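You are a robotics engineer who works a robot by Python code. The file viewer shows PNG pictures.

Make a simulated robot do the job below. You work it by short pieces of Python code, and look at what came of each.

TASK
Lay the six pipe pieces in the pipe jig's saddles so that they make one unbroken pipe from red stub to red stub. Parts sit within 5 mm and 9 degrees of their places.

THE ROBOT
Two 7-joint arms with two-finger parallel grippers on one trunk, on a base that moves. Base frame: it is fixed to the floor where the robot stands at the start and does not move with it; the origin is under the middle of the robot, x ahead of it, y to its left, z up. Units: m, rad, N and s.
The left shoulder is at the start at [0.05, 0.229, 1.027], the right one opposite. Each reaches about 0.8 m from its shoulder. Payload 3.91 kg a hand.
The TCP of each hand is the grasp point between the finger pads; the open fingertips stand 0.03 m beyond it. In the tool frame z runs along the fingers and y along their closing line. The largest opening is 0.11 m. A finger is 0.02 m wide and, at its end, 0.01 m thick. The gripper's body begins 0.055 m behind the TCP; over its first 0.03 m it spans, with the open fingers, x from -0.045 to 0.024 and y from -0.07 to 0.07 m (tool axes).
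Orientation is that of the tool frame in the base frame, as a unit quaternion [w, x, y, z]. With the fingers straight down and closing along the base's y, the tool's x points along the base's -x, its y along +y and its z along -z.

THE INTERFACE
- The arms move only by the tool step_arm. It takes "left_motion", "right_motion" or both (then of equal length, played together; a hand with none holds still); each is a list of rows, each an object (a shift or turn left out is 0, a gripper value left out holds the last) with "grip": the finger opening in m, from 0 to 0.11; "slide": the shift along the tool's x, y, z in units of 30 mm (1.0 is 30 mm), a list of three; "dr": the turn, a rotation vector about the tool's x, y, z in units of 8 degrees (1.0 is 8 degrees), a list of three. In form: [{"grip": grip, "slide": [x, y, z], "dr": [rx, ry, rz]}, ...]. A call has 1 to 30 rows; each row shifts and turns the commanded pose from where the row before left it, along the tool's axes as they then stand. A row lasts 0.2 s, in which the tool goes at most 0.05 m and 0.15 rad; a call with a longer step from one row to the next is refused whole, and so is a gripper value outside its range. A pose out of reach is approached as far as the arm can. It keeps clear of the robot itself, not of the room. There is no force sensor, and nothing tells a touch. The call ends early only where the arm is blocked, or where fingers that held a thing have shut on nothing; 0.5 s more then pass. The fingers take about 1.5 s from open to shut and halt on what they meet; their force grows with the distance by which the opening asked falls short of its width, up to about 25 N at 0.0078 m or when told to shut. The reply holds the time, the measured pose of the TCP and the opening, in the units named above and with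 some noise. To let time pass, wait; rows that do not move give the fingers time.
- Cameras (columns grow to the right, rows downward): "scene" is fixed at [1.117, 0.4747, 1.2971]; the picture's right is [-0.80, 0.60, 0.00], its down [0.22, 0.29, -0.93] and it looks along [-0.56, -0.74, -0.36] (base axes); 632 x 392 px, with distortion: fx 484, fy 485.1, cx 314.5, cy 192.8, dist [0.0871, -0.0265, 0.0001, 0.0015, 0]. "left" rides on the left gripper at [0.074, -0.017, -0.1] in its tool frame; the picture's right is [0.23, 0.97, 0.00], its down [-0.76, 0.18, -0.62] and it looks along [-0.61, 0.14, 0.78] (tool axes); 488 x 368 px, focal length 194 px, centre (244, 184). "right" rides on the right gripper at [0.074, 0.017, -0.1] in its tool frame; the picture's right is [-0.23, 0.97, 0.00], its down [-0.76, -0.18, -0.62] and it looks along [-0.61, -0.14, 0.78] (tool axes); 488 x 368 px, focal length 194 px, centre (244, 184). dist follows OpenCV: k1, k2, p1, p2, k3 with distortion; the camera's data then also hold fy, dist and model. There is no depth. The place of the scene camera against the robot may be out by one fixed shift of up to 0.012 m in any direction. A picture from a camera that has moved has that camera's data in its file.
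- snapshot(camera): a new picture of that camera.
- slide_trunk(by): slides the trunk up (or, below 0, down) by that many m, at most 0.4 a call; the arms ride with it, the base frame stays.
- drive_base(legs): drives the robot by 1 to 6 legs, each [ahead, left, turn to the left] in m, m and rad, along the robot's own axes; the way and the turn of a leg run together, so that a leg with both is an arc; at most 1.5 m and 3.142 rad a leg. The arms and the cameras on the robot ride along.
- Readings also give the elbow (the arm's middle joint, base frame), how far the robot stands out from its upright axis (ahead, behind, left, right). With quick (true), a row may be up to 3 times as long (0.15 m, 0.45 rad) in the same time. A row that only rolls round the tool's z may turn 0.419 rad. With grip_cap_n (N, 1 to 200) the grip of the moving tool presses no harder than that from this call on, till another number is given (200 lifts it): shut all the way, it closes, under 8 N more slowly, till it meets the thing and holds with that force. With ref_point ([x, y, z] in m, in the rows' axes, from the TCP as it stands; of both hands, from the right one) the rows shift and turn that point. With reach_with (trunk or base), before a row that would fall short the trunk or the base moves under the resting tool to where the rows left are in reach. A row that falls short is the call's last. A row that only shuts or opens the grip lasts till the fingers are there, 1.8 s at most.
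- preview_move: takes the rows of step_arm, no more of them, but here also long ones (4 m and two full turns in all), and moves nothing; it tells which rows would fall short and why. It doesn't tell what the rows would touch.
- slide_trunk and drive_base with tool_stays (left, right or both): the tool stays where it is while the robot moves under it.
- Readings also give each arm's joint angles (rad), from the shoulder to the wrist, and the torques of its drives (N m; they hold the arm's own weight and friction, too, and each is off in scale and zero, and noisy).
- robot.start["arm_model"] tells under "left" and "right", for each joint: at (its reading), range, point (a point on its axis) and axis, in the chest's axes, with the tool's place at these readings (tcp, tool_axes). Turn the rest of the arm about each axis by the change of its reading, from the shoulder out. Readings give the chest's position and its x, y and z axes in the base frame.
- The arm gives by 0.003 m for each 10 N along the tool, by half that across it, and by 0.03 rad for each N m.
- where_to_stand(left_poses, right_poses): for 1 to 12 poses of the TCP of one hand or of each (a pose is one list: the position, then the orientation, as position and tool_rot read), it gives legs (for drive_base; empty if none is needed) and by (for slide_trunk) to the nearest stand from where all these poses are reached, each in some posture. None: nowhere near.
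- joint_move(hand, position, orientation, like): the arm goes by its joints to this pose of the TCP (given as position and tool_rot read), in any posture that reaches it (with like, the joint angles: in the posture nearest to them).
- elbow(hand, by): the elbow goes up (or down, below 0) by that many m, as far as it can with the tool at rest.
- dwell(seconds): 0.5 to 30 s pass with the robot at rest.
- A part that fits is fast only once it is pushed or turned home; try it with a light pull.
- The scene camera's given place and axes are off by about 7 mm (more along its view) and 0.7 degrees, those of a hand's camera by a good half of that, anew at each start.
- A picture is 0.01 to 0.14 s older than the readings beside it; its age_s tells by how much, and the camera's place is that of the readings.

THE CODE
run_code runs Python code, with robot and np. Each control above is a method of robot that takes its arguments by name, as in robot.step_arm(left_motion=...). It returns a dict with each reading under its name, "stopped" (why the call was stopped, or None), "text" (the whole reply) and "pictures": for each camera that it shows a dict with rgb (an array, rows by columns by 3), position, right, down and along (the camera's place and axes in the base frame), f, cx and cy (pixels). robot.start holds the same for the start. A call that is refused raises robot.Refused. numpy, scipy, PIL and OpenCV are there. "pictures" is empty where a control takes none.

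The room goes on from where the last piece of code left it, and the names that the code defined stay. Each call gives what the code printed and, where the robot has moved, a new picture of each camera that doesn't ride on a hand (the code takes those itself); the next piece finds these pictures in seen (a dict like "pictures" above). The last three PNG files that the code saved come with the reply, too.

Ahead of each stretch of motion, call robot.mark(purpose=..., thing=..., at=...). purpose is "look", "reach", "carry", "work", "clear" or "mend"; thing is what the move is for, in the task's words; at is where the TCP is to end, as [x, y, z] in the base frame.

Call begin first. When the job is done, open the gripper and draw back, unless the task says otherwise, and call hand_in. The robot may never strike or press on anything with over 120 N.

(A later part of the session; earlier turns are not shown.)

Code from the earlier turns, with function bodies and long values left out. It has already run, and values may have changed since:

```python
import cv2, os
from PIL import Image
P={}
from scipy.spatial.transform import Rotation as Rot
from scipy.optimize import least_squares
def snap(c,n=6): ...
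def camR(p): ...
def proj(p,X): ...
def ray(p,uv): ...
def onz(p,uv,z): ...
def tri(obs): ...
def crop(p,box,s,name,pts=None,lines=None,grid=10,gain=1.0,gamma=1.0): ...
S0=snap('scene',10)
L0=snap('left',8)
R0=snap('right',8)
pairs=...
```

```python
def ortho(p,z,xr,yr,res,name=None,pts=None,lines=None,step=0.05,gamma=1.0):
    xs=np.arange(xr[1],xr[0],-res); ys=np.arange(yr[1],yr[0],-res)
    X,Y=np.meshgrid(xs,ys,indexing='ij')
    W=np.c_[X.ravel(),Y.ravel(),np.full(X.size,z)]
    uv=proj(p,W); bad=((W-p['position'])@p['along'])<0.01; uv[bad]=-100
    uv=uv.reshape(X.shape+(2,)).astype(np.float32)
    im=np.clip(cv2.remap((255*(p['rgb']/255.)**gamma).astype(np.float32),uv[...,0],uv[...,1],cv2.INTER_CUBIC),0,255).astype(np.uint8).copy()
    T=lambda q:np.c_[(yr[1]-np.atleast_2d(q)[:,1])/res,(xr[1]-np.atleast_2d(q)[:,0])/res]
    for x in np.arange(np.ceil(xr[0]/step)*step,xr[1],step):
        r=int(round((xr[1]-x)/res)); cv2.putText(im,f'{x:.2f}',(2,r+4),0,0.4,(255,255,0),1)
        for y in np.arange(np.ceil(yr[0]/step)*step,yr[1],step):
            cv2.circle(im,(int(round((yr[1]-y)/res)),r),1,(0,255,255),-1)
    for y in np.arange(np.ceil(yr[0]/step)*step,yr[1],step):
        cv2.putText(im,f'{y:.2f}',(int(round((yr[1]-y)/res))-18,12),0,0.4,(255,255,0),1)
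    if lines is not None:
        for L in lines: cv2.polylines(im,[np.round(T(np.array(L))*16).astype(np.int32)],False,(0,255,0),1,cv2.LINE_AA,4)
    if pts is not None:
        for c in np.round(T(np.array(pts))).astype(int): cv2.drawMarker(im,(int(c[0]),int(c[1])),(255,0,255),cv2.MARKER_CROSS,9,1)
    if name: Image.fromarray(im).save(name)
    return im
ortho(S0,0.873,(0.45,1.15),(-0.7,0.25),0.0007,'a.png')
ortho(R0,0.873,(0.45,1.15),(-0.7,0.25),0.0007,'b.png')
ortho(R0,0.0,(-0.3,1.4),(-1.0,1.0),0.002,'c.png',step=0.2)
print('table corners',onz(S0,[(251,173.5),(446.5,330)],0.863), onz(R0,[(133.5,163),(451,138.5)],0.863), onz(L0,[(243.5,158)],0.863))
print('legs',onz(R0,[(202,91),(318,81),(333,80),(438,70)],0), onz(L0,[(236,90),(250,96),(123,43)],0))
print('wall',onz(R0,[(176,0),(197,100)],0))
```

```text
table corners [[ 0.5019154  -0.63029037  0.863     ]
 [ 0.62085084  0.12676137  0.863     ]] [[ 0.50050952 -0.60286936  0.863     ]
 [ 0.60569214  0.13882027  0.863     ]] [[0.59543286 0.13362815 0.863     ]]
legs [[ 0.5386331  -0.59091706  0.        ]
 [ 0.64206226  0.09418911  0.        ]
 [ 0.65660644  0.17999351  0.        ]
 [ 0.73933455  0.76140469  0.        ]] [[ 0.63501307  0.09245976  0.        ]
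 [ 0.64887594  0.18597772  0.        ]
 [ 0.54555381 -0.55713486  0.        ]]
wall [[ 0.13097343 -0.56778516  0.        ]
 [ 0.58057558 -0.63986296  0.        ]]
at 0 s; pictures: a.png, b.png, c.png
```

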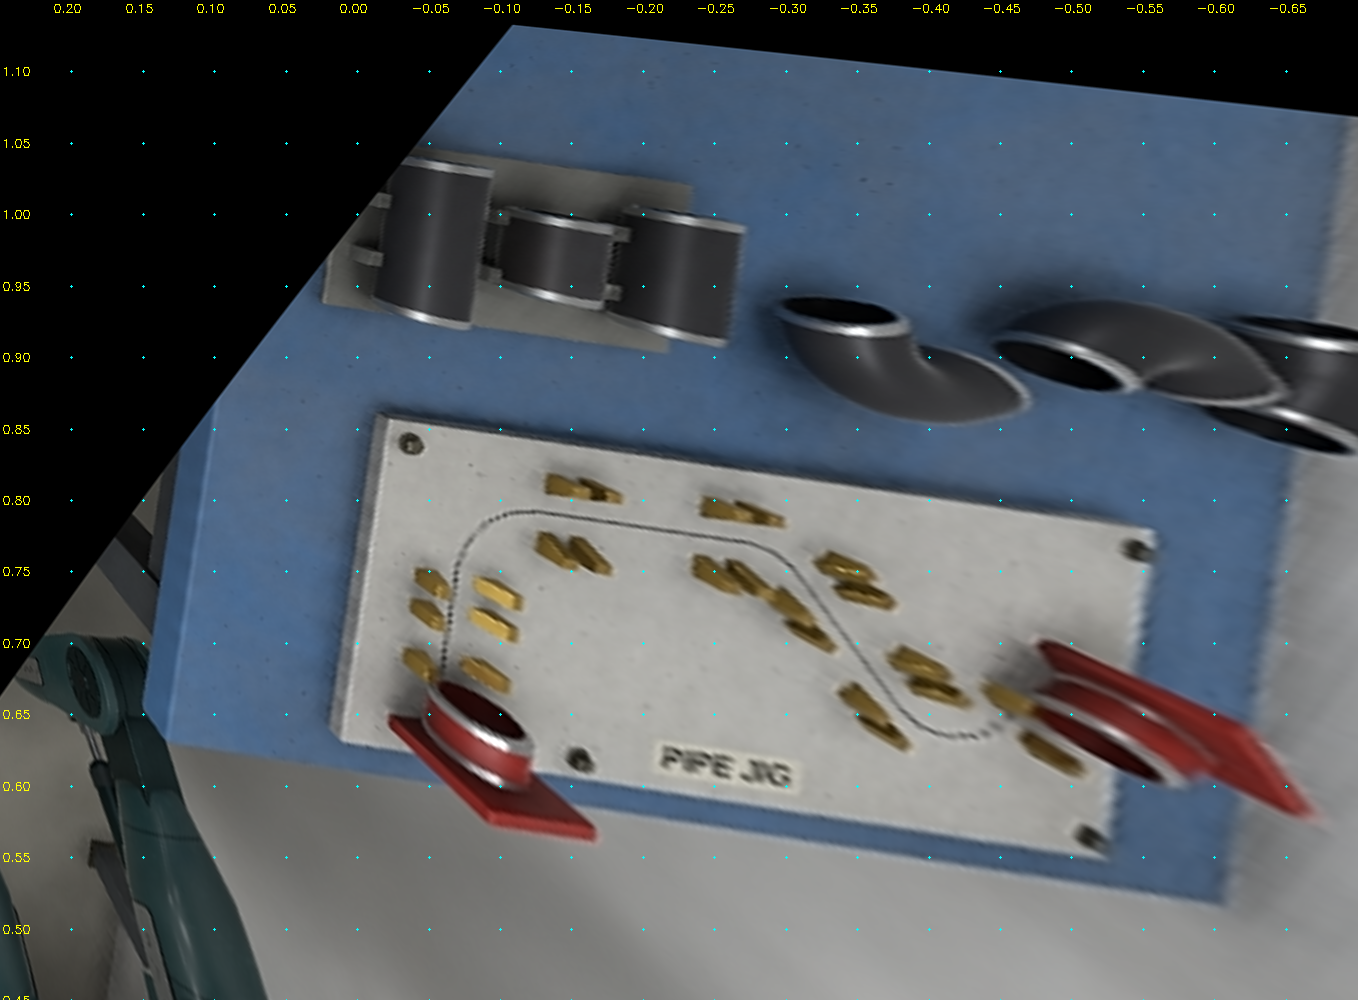

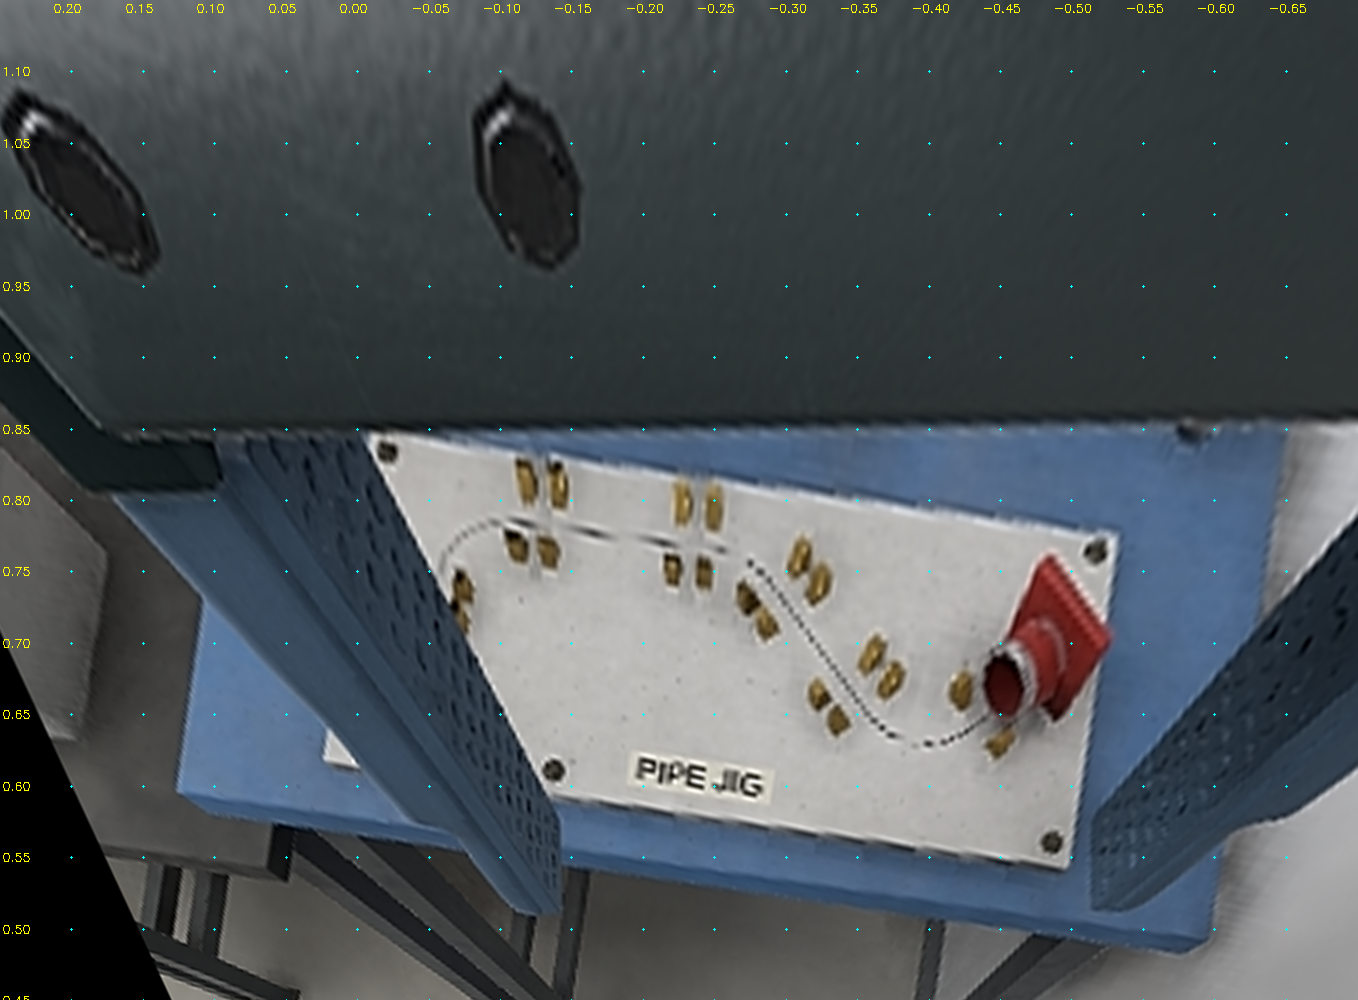

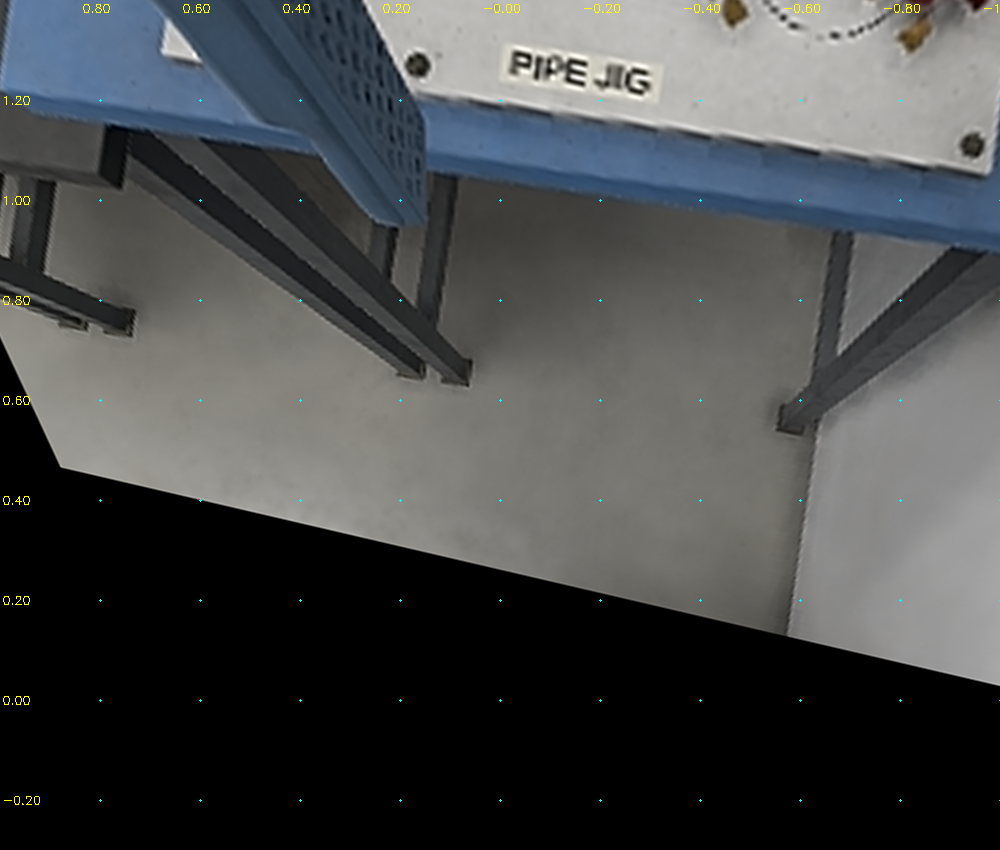

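```python
def q2R(q): return Rot.from_quat([q[1],q[2],q[3],q[0]]).as_matrix()
def R2q(R): q=Rot.from_matrix(R).as_quat(); return [q[3],q[0],q[1],q[2]]
st=robot.start
def fingerlines(pos,R,op,L=0.03):
    out=[]
    for s in (-1,1):
        c=np.array([[-.01,s*op/2,.03],[.01,s*op/2,.03],[.01,s*(op/2+.01),.03],[-.01,s*(op/2+.01),.03],[-.01,s*op/2,.03]])
        out.append(c@R.T+pos)
        for k in range(4): out.append(np.array([c[k],c[k]-[0,0,L]])@R.T+pos)
    return out
ls=[]
for h in ['left','right']:
    ls+=[proj(S0,l) for l in fingerlines(np.array(st[h+'_position']),q2R(st[h+'_tool_rot']),0.11)]
crop(S0,(330,0,440,95),10,'a.png',lines=ls)
crop(S0,(480,0,620,100),10,'b.png',lines=ls)
ls=[]
for x in [0,0.1,0.2,0.3]:
    for y in [-0.1]:
        ls.append(proj(S0,np.linspace([x,y,0.3],[x,y,1.1],10)))
for z in [0.4,0.5,0.6,0.7,0.8,0.9]: ls.append(proj(S0,np.linspace([0,-0.1,z],[0.3,-0.1,z],10)))
crop(S0,(380,60,632,392),4,'c.png',lines=ls,grid=20,gamma=0.7)
r=robot.snapshot(camera='right'); print(r.keys()); print(r['text'])
```

```text
dict_keys(['stopped', 'text', 'taken', 'pictures'])
taken
at 0 s; pictures: a.png, b.png, c.png
```

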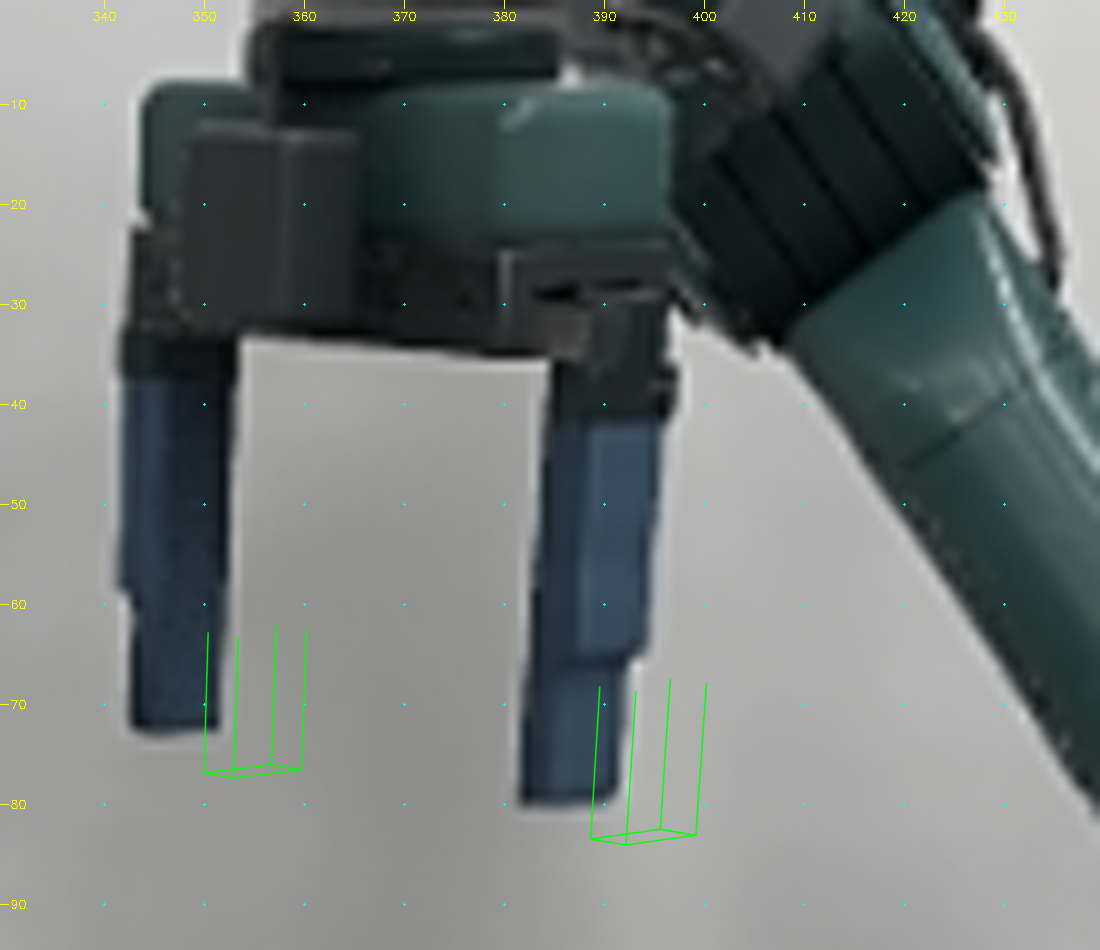

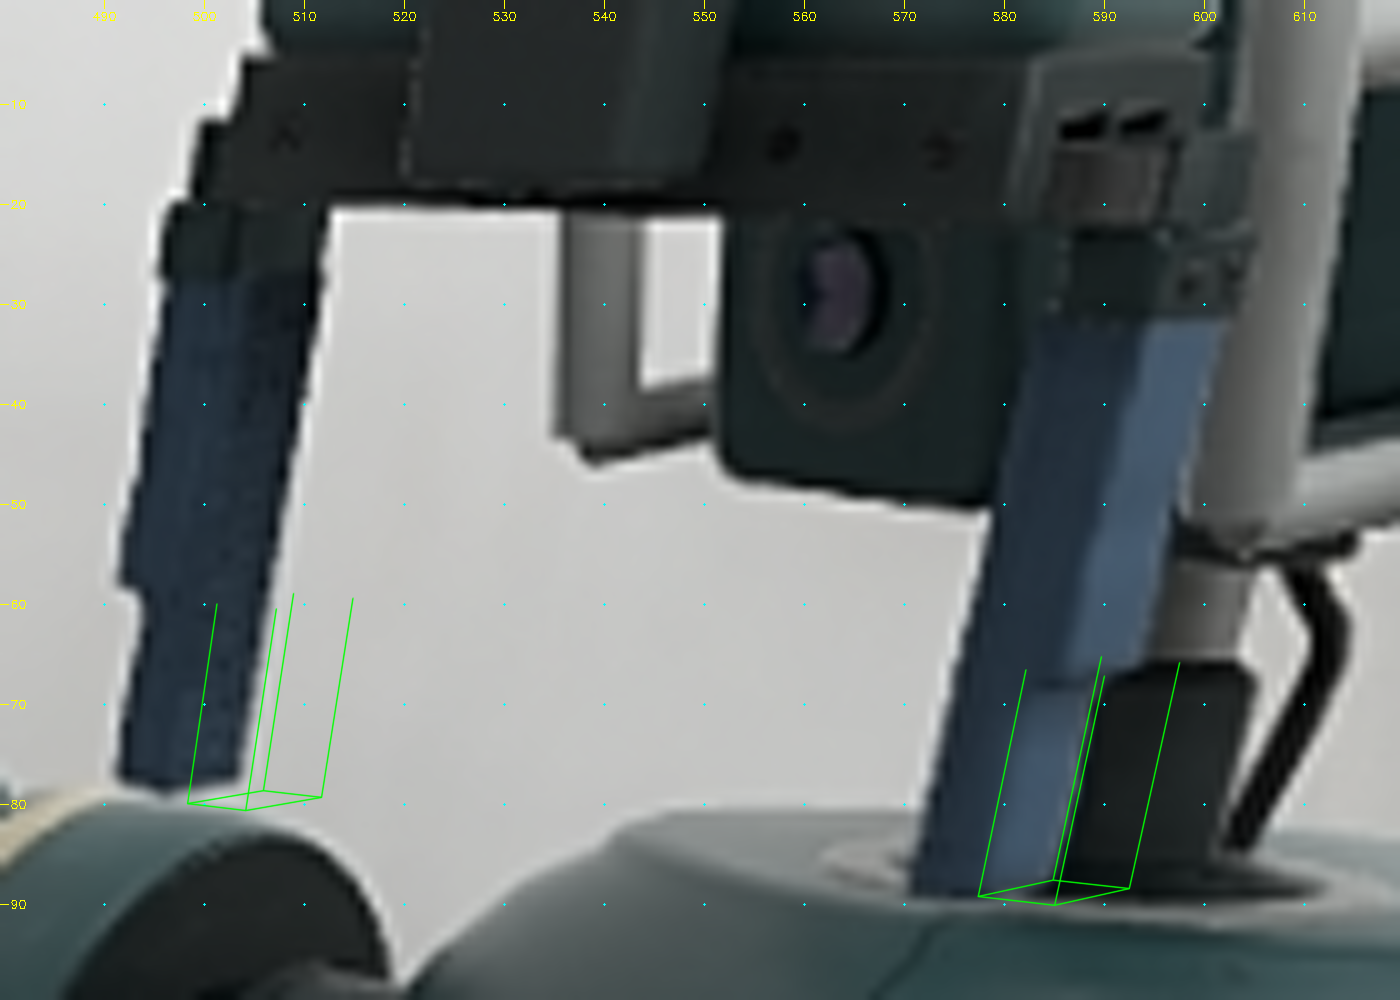

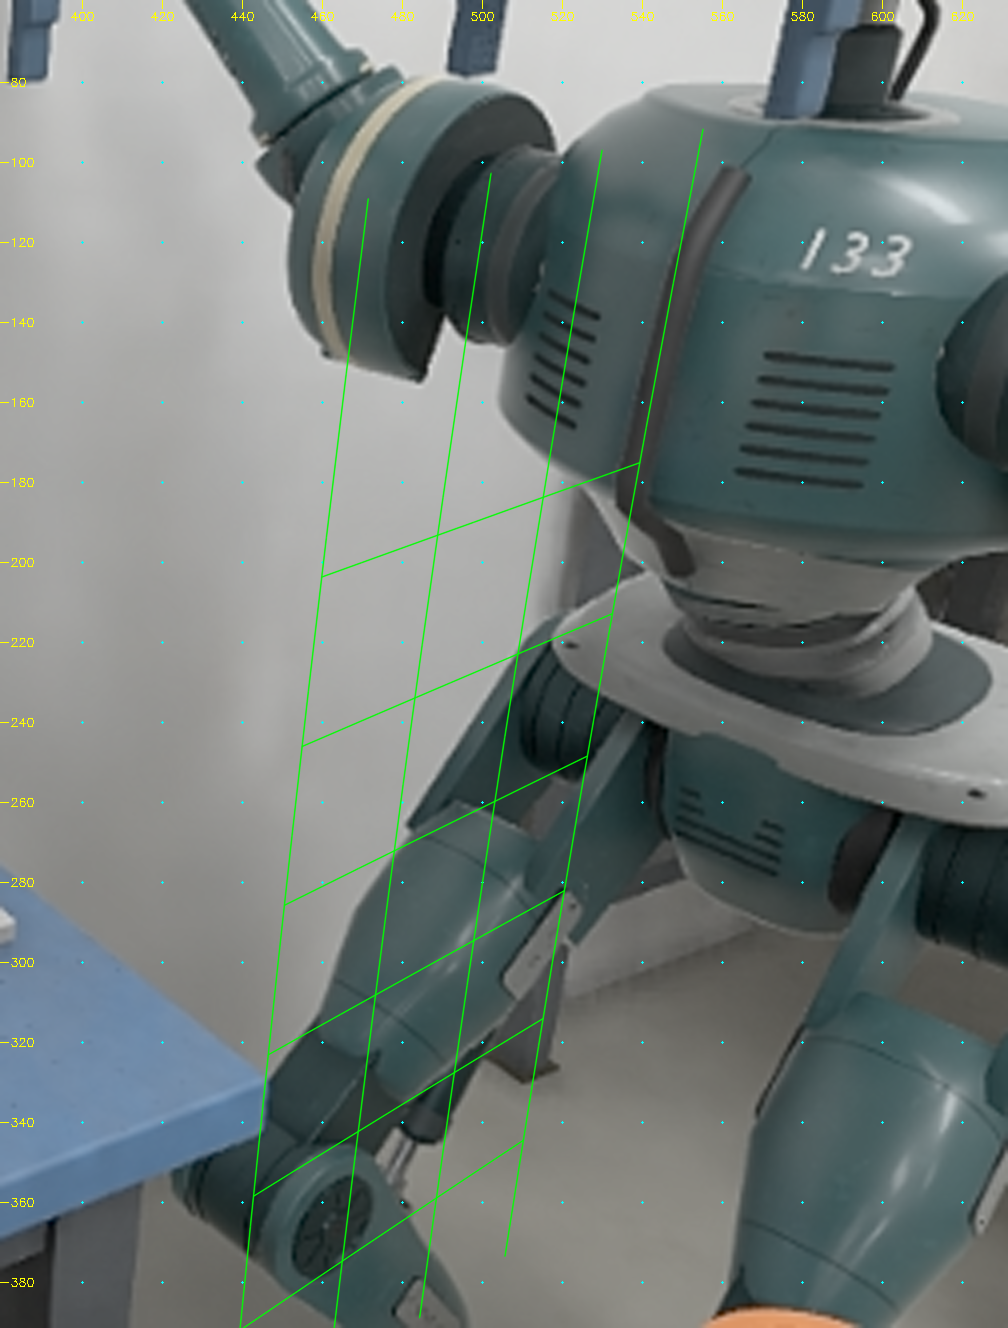

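```python
for h,p,n in [('right',R0,'a.png'),('left',L0,'b.png')]:
    ls=[proj(p,l) for l in fingerlines(np.array(st[h+'_position']),q2R(st[h+'_tool_rot']),0.11,0.07)]
    crop(p,(70,105,420,270),5,n,lines=ls,gamma=0.6)
ps=[robot.snapshot(camera='right')['pictures']['right'] for _ in range(5)]
for p in ps: print(p['position'],p['right'],p['down'],p['along'])
r=robot.preview_move(right_motion=[{'slide':[-5,0,3]}]); print(r)
print(robot.where_to_stand(right_poses=[[0.98,-0.02,0.9,0,0,1,0],[0.88,-0.55,0.9,0,0,1,0],[0.64,-0.4,0.91,0,0,1,0]]))
```

```text
[ 0.3085 -0.2761  1.2734] [2.266e-01 9.740e-01 2.000e-04] [ 0.7608 -0.1772  0.6243] [ 0.6081 -0.1413 -0.7812]
[ 0.3085 -0.2761  1.2734] [2.266e-01 9.740e-01 2.000e-04] [ 0.7608 -0.1772  0.6243] [ 0.6081 -0.1413 -0.7812]
[ 0.3085 -0.2761  1.2734] [2.266e-01 9.740e-01 2.000e-04] [ 0.7608 -0.1772  0.6243] [ 0.6081 -0.1413 -0.7812]
[ 0.3085 -0.2761  1.2734] [2.266e-01 9.740e-01 2.000e-04] [ 0.7608 -0.1772  0.6243] [ 0.6081 -0.1413 -0.7812]
[ 0.3085 -0.2761  1.2734] [2.266e-01 9.740e-01 2.000e-04] [ 0.7608 -0.1772  0.6243] [ 0.6081 -0.1413 -0.7812]
{'stopped': None, 'text': 'every row is in reach', 'every row is in reach': '', 'pictures': {}}
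{'stopped': None, 'text': 'legs: [[0.3, -0.15, 0.0], [0.0, 0.0, 1.047]]\nby: 0.0', 'legs': [[0.3, -0.15, 0.0], [0.0, 0.0, 1.047]], 'by': 0.0, 'pictures': {}}
at 0 s; pictures: scene, a.png, b.png
```

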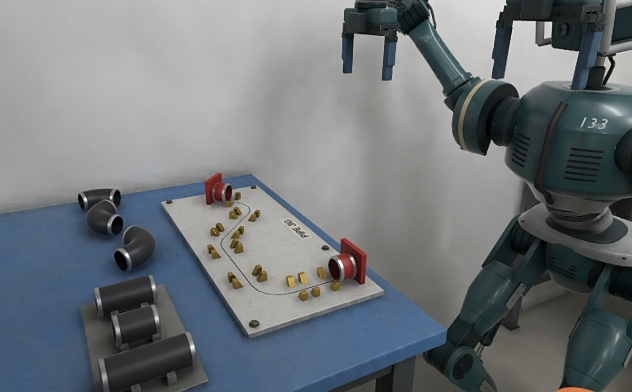

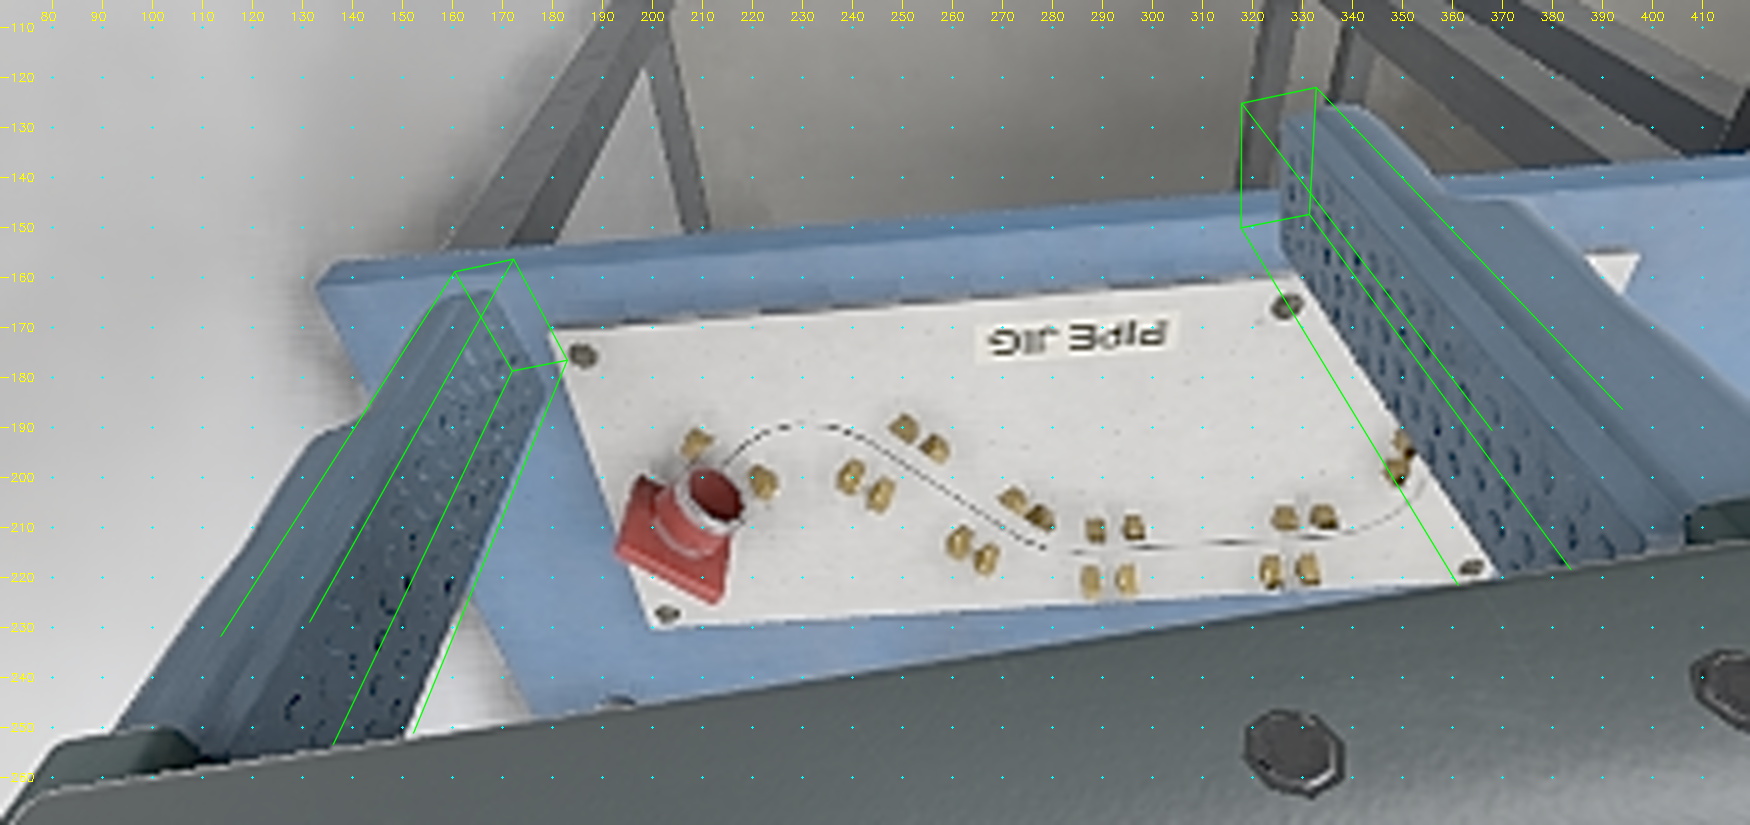

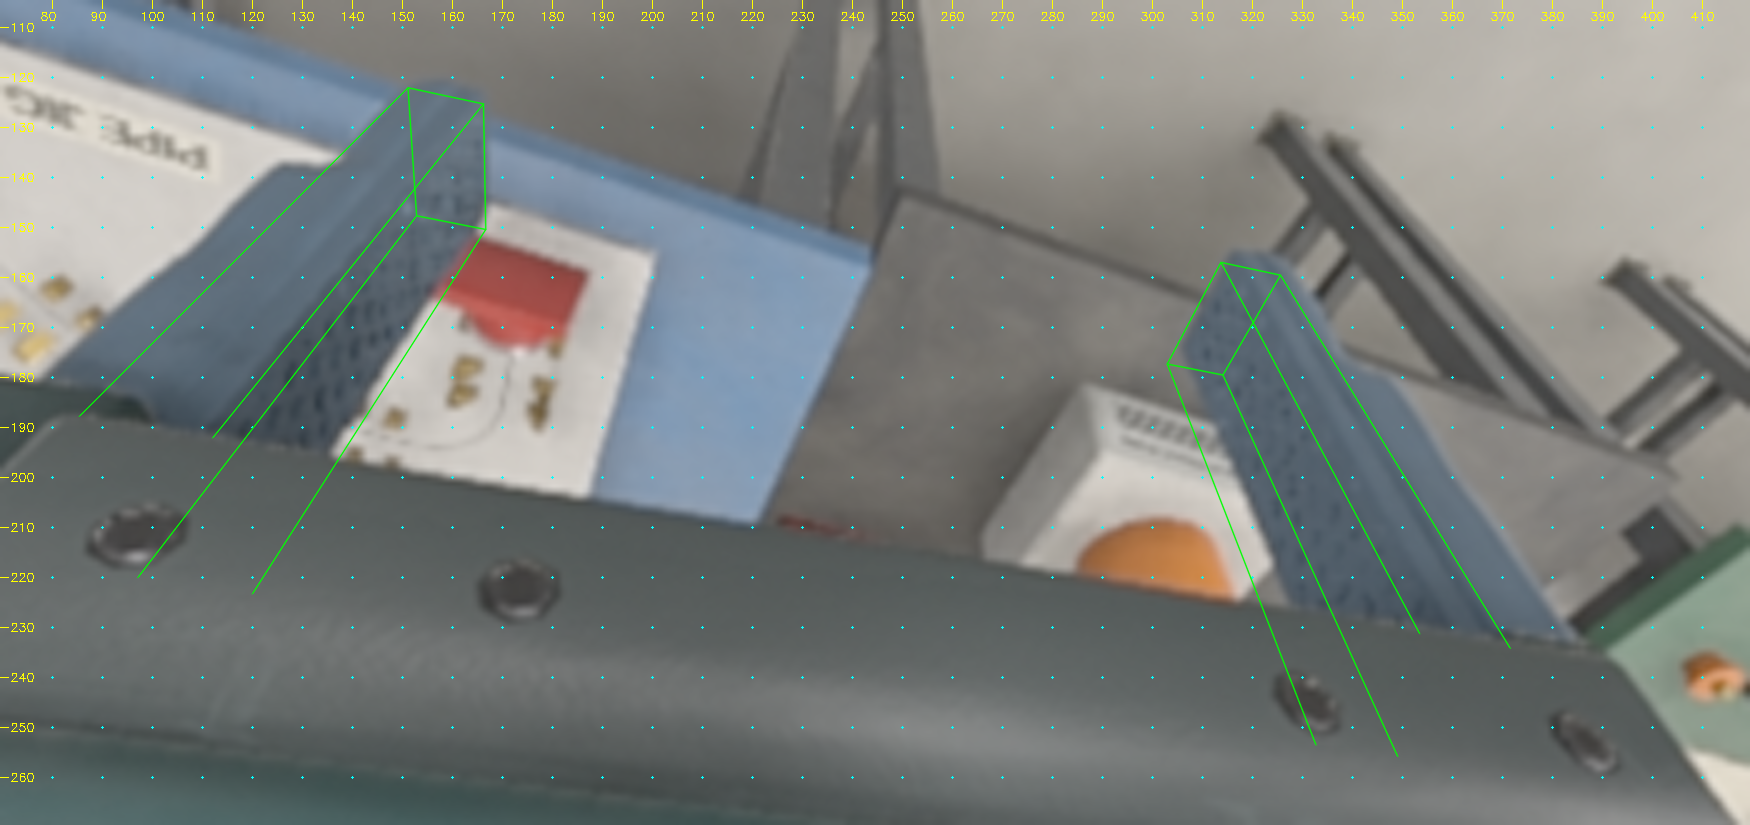

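```python
def adj(p,d):
    # d: 3 shift + 3 rotvec, in camera axes
    q=dict(p); R=camR(p); q['position']=p['position']+np.array(d[:3])@R
    Rn=Rot.from_rotvec(d[3:6]).as_matrix().T@R
    q['right'],q['down'],q['along']=Rn; return q
def Rz(a): c,s=np.cos(a),np.sin(a); return np.array([[c,-s,0],[s,c,0],[0,0,1]])
tipR=[(347.1,72.4),(386.4,79.6)]; tipL=[(497.4,77.8),(577.5,88.7)]
posR=np.array([0.3814,-0.293,1.1727]); posL=np.array([0.407,0.089,1.2105]); Rd=np.diag([-1.,1,-1])
def res(x,ret=False):
    S=adj(S0,x[:6]);R=adj(R0,x[6:12]);L=adj(L0,x[12:18])
    jx,jy,jz,ja,W,H,bi,b3,bh,th=x[18:28]
    J=lambda q:np.array(q,float)@Rz(ja).T+[jx,jy,jz]
    t=x[28:31]; lab=x[31:35]
    r=[]
    def o(c,X,uv,s=0.4): r.extend((proj(c,X)[0]-uv)/s)
    o(S,J([0,0,0]),(256.3,184.7));o(R,J([0,0,0]),(179.3,170.6))
    o(S,J([H,0,0]),(160.3,202));o(R,J([H,0,0]),(199.7,230.2))
    o(S,J([0,W,0]),(383.2,289.5));o(R,J([0,W,0]),(397.7,155.2));o(L,J([0,W,0]),(200.9,155.5))
    o(S,J([H,W,0]),(248.2,333.6))
    o(S,J([bi,bi,bh]),(253,186.8));o(R,J([bi,bi,bh]),(186.1,175.6))
    o(S,J([H-bi,bi,bh]),(168.7,201.4));o(R,J([H-bi,bi,bh]),(202.9,227.3))
    o(S,J([bi,b3,bh]),(324.7,247.2));o(R,J([bi,b3,bh]),(326.9,165.9))
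    o(S,J([H-bi,W-bi,bh]),(253.6,323.2));o(R,J([H-bi,W-bi,bh]),(363.8,218))
    o(S,J([H,W,-th]),(248.5,338));o(S,J([0,W,-th]),(383,294))
    o(S,J([t[0],t[1],-th]),(251,173.5),.7);o(R,J([t[0],t[1],-th]),(132.5,161.8),.7)
    o(S,J([t[0],t[2],-th]),(446.5,329.7),.7);o(R,J([t[0],t[2],-th]),(451,138.2),.7);o(L,J([t[0],t[2],-th]),(243.5,158),.7)
    o(R,J([lab[0],lab[1],0]),(264.7,177.5));o(L,J([lab[0],lab[1],0]),(67.5,127.3),.7);o(S,J([lab[0],lab[1],0]),(280.7,219.3),.7)
    o(R,J([lab[2],lab[3],0]),(309.3,175.2),1);o(L,J([lab[2],lab[3],0]),(113.5,140.7),.7);o(S,J([lab[2],lab[3],0]),(301.7,239),.7)
    for s,uv in zip((-1,1),tipR): o(S,posR+Rd@[0,s*.06,x[35]],uv)
    for s,uv in zip((-1,1),tipL): o(S,posL+Rd@[0,s*.06,x[35]],uv)
    for X,uv in [([.01,-.055,x[35]],(167.5,162)),([-.01,-.055,x[35]],(178.7,182)),([.01,.055,x[35]],(325.7,128.2)),([-.01,.055,x[35]],(325.5,154))]: o(R,posR+Rd@X,uv,1)
    for X,uv in [([.01,-.055,x[35]],(166.5,123)),([-.01,-.055,x[35]],(167,147)),([.01,.055,x[35]],(316,154.5)),([-.01,.055,x[35]],(306,175))]: o(L,posL+Rd@X,uv,1)
    r.extend(x[:3]/.01);r.extend(x[3:6]/.012)
    for k in (6,12): r.extend(x[k:k+3]/.004);r.extend(x[k+3:k+6]/.007)
    r.append((x[35]-.03)/.001); r.append((bh-.003)/.001)
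    return np.array(r)
x0=np.r_[np.zeros(18),.55,-.505,.873,-.14,.53,.235,.015,.37,.003,.01,-.03,-.1,.64,.03,.2,.03,.3,.03]
s=least_squares(res,x0,x_scale=0.01); np.set_printoptions(precision=4,suppress=True,linewidth=150)
print(s.x[:18].reshape(3,6)); print(s.x[18:]); print(s.fun.round(1))
xba=s.x; S1=adj(S0,xba[:6]); R1=adj(R0,xba[6:12]); L1=adj(L0,xba[12:18])
def orthoJ(p,J,z,xr,yr,res,name,**k):
    # J=(x,y,z,yaw): picture in jig frame
    q=dict(p); R=Rz(J[3]); q['position']=(p['position']-J[:3])@R
    for a in ['right','down','along']: q[a]=p[a]@R
    return ortho(q,z,xr,yr,res,name,**k)
orthoJ(S1,xba[18:22],0,(-0.02,0.26),(-0.02,0.56),0.00035,'a.png',step=0.02)
orthoJ(S1,xba[18:22],0.013,(0.24,0.48),(-0.05,0.6),0.0004,'b.png',step=0.02);
```

```text
[[ 0.0086 -0.0029  0.0099 -0.0084  0.0112 -0.0118]
 [-0.002  -0.0039  0.0103  0.0017  0.0073  0.0009]
 [ 0.0002  0.0019  0.0021 -0.0047 -0.0059  0.0049]]
[ 0.5404 -0.491   0.8707 -0.1446  0.5168  0.2278  0.0141  0.357   0.0022  0.0084 -0.0287 -0.1075  0.627   0.0364  0.2084  0.0363  0.3097  0.0293]
[ 0.1  0.3 -0.5  0.7  0.8 -1.6  0.2 -0.7  0.6  0.2 -0.2  0.4 -1.7  0.2 -0.3 -0.7  0.4 -0.1  0.1  0.2 -0.2  0.3  0.6  0.2  0.1 -0.2  0.  -0.1  0.4
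 -0.2  0.4  0.3 -0.6  1.2  0.3  0.4 -0.4 -0.6  0.3  0.6  0.4 -1.6  0.5  0.7  0.5  0.4  0.3 -1.3  0.2 -0.9 -2.1  0.9 -3.7 -1.   1.1  0.4  0.5  1.6
  0.2  0.1 -0.6  0.1  0.6  0.2 -0.7 -0.3 -0.  -0.9  0.6  0.5  0.1 -0.4 -0.6  0.5  0.2 -0.7  0.2  1.   0.5 -0.3 -0.5  0.   0.9 -0.3  1.  -0.7  0.9
 -1.  -0.5 -1.   2.6  0.2  1.   0.1  0.1  0.5  0.5 -0.7 -0.8  0.7 -0.7 -0.8]
at 0 s; pictures: a.png, b.png
```

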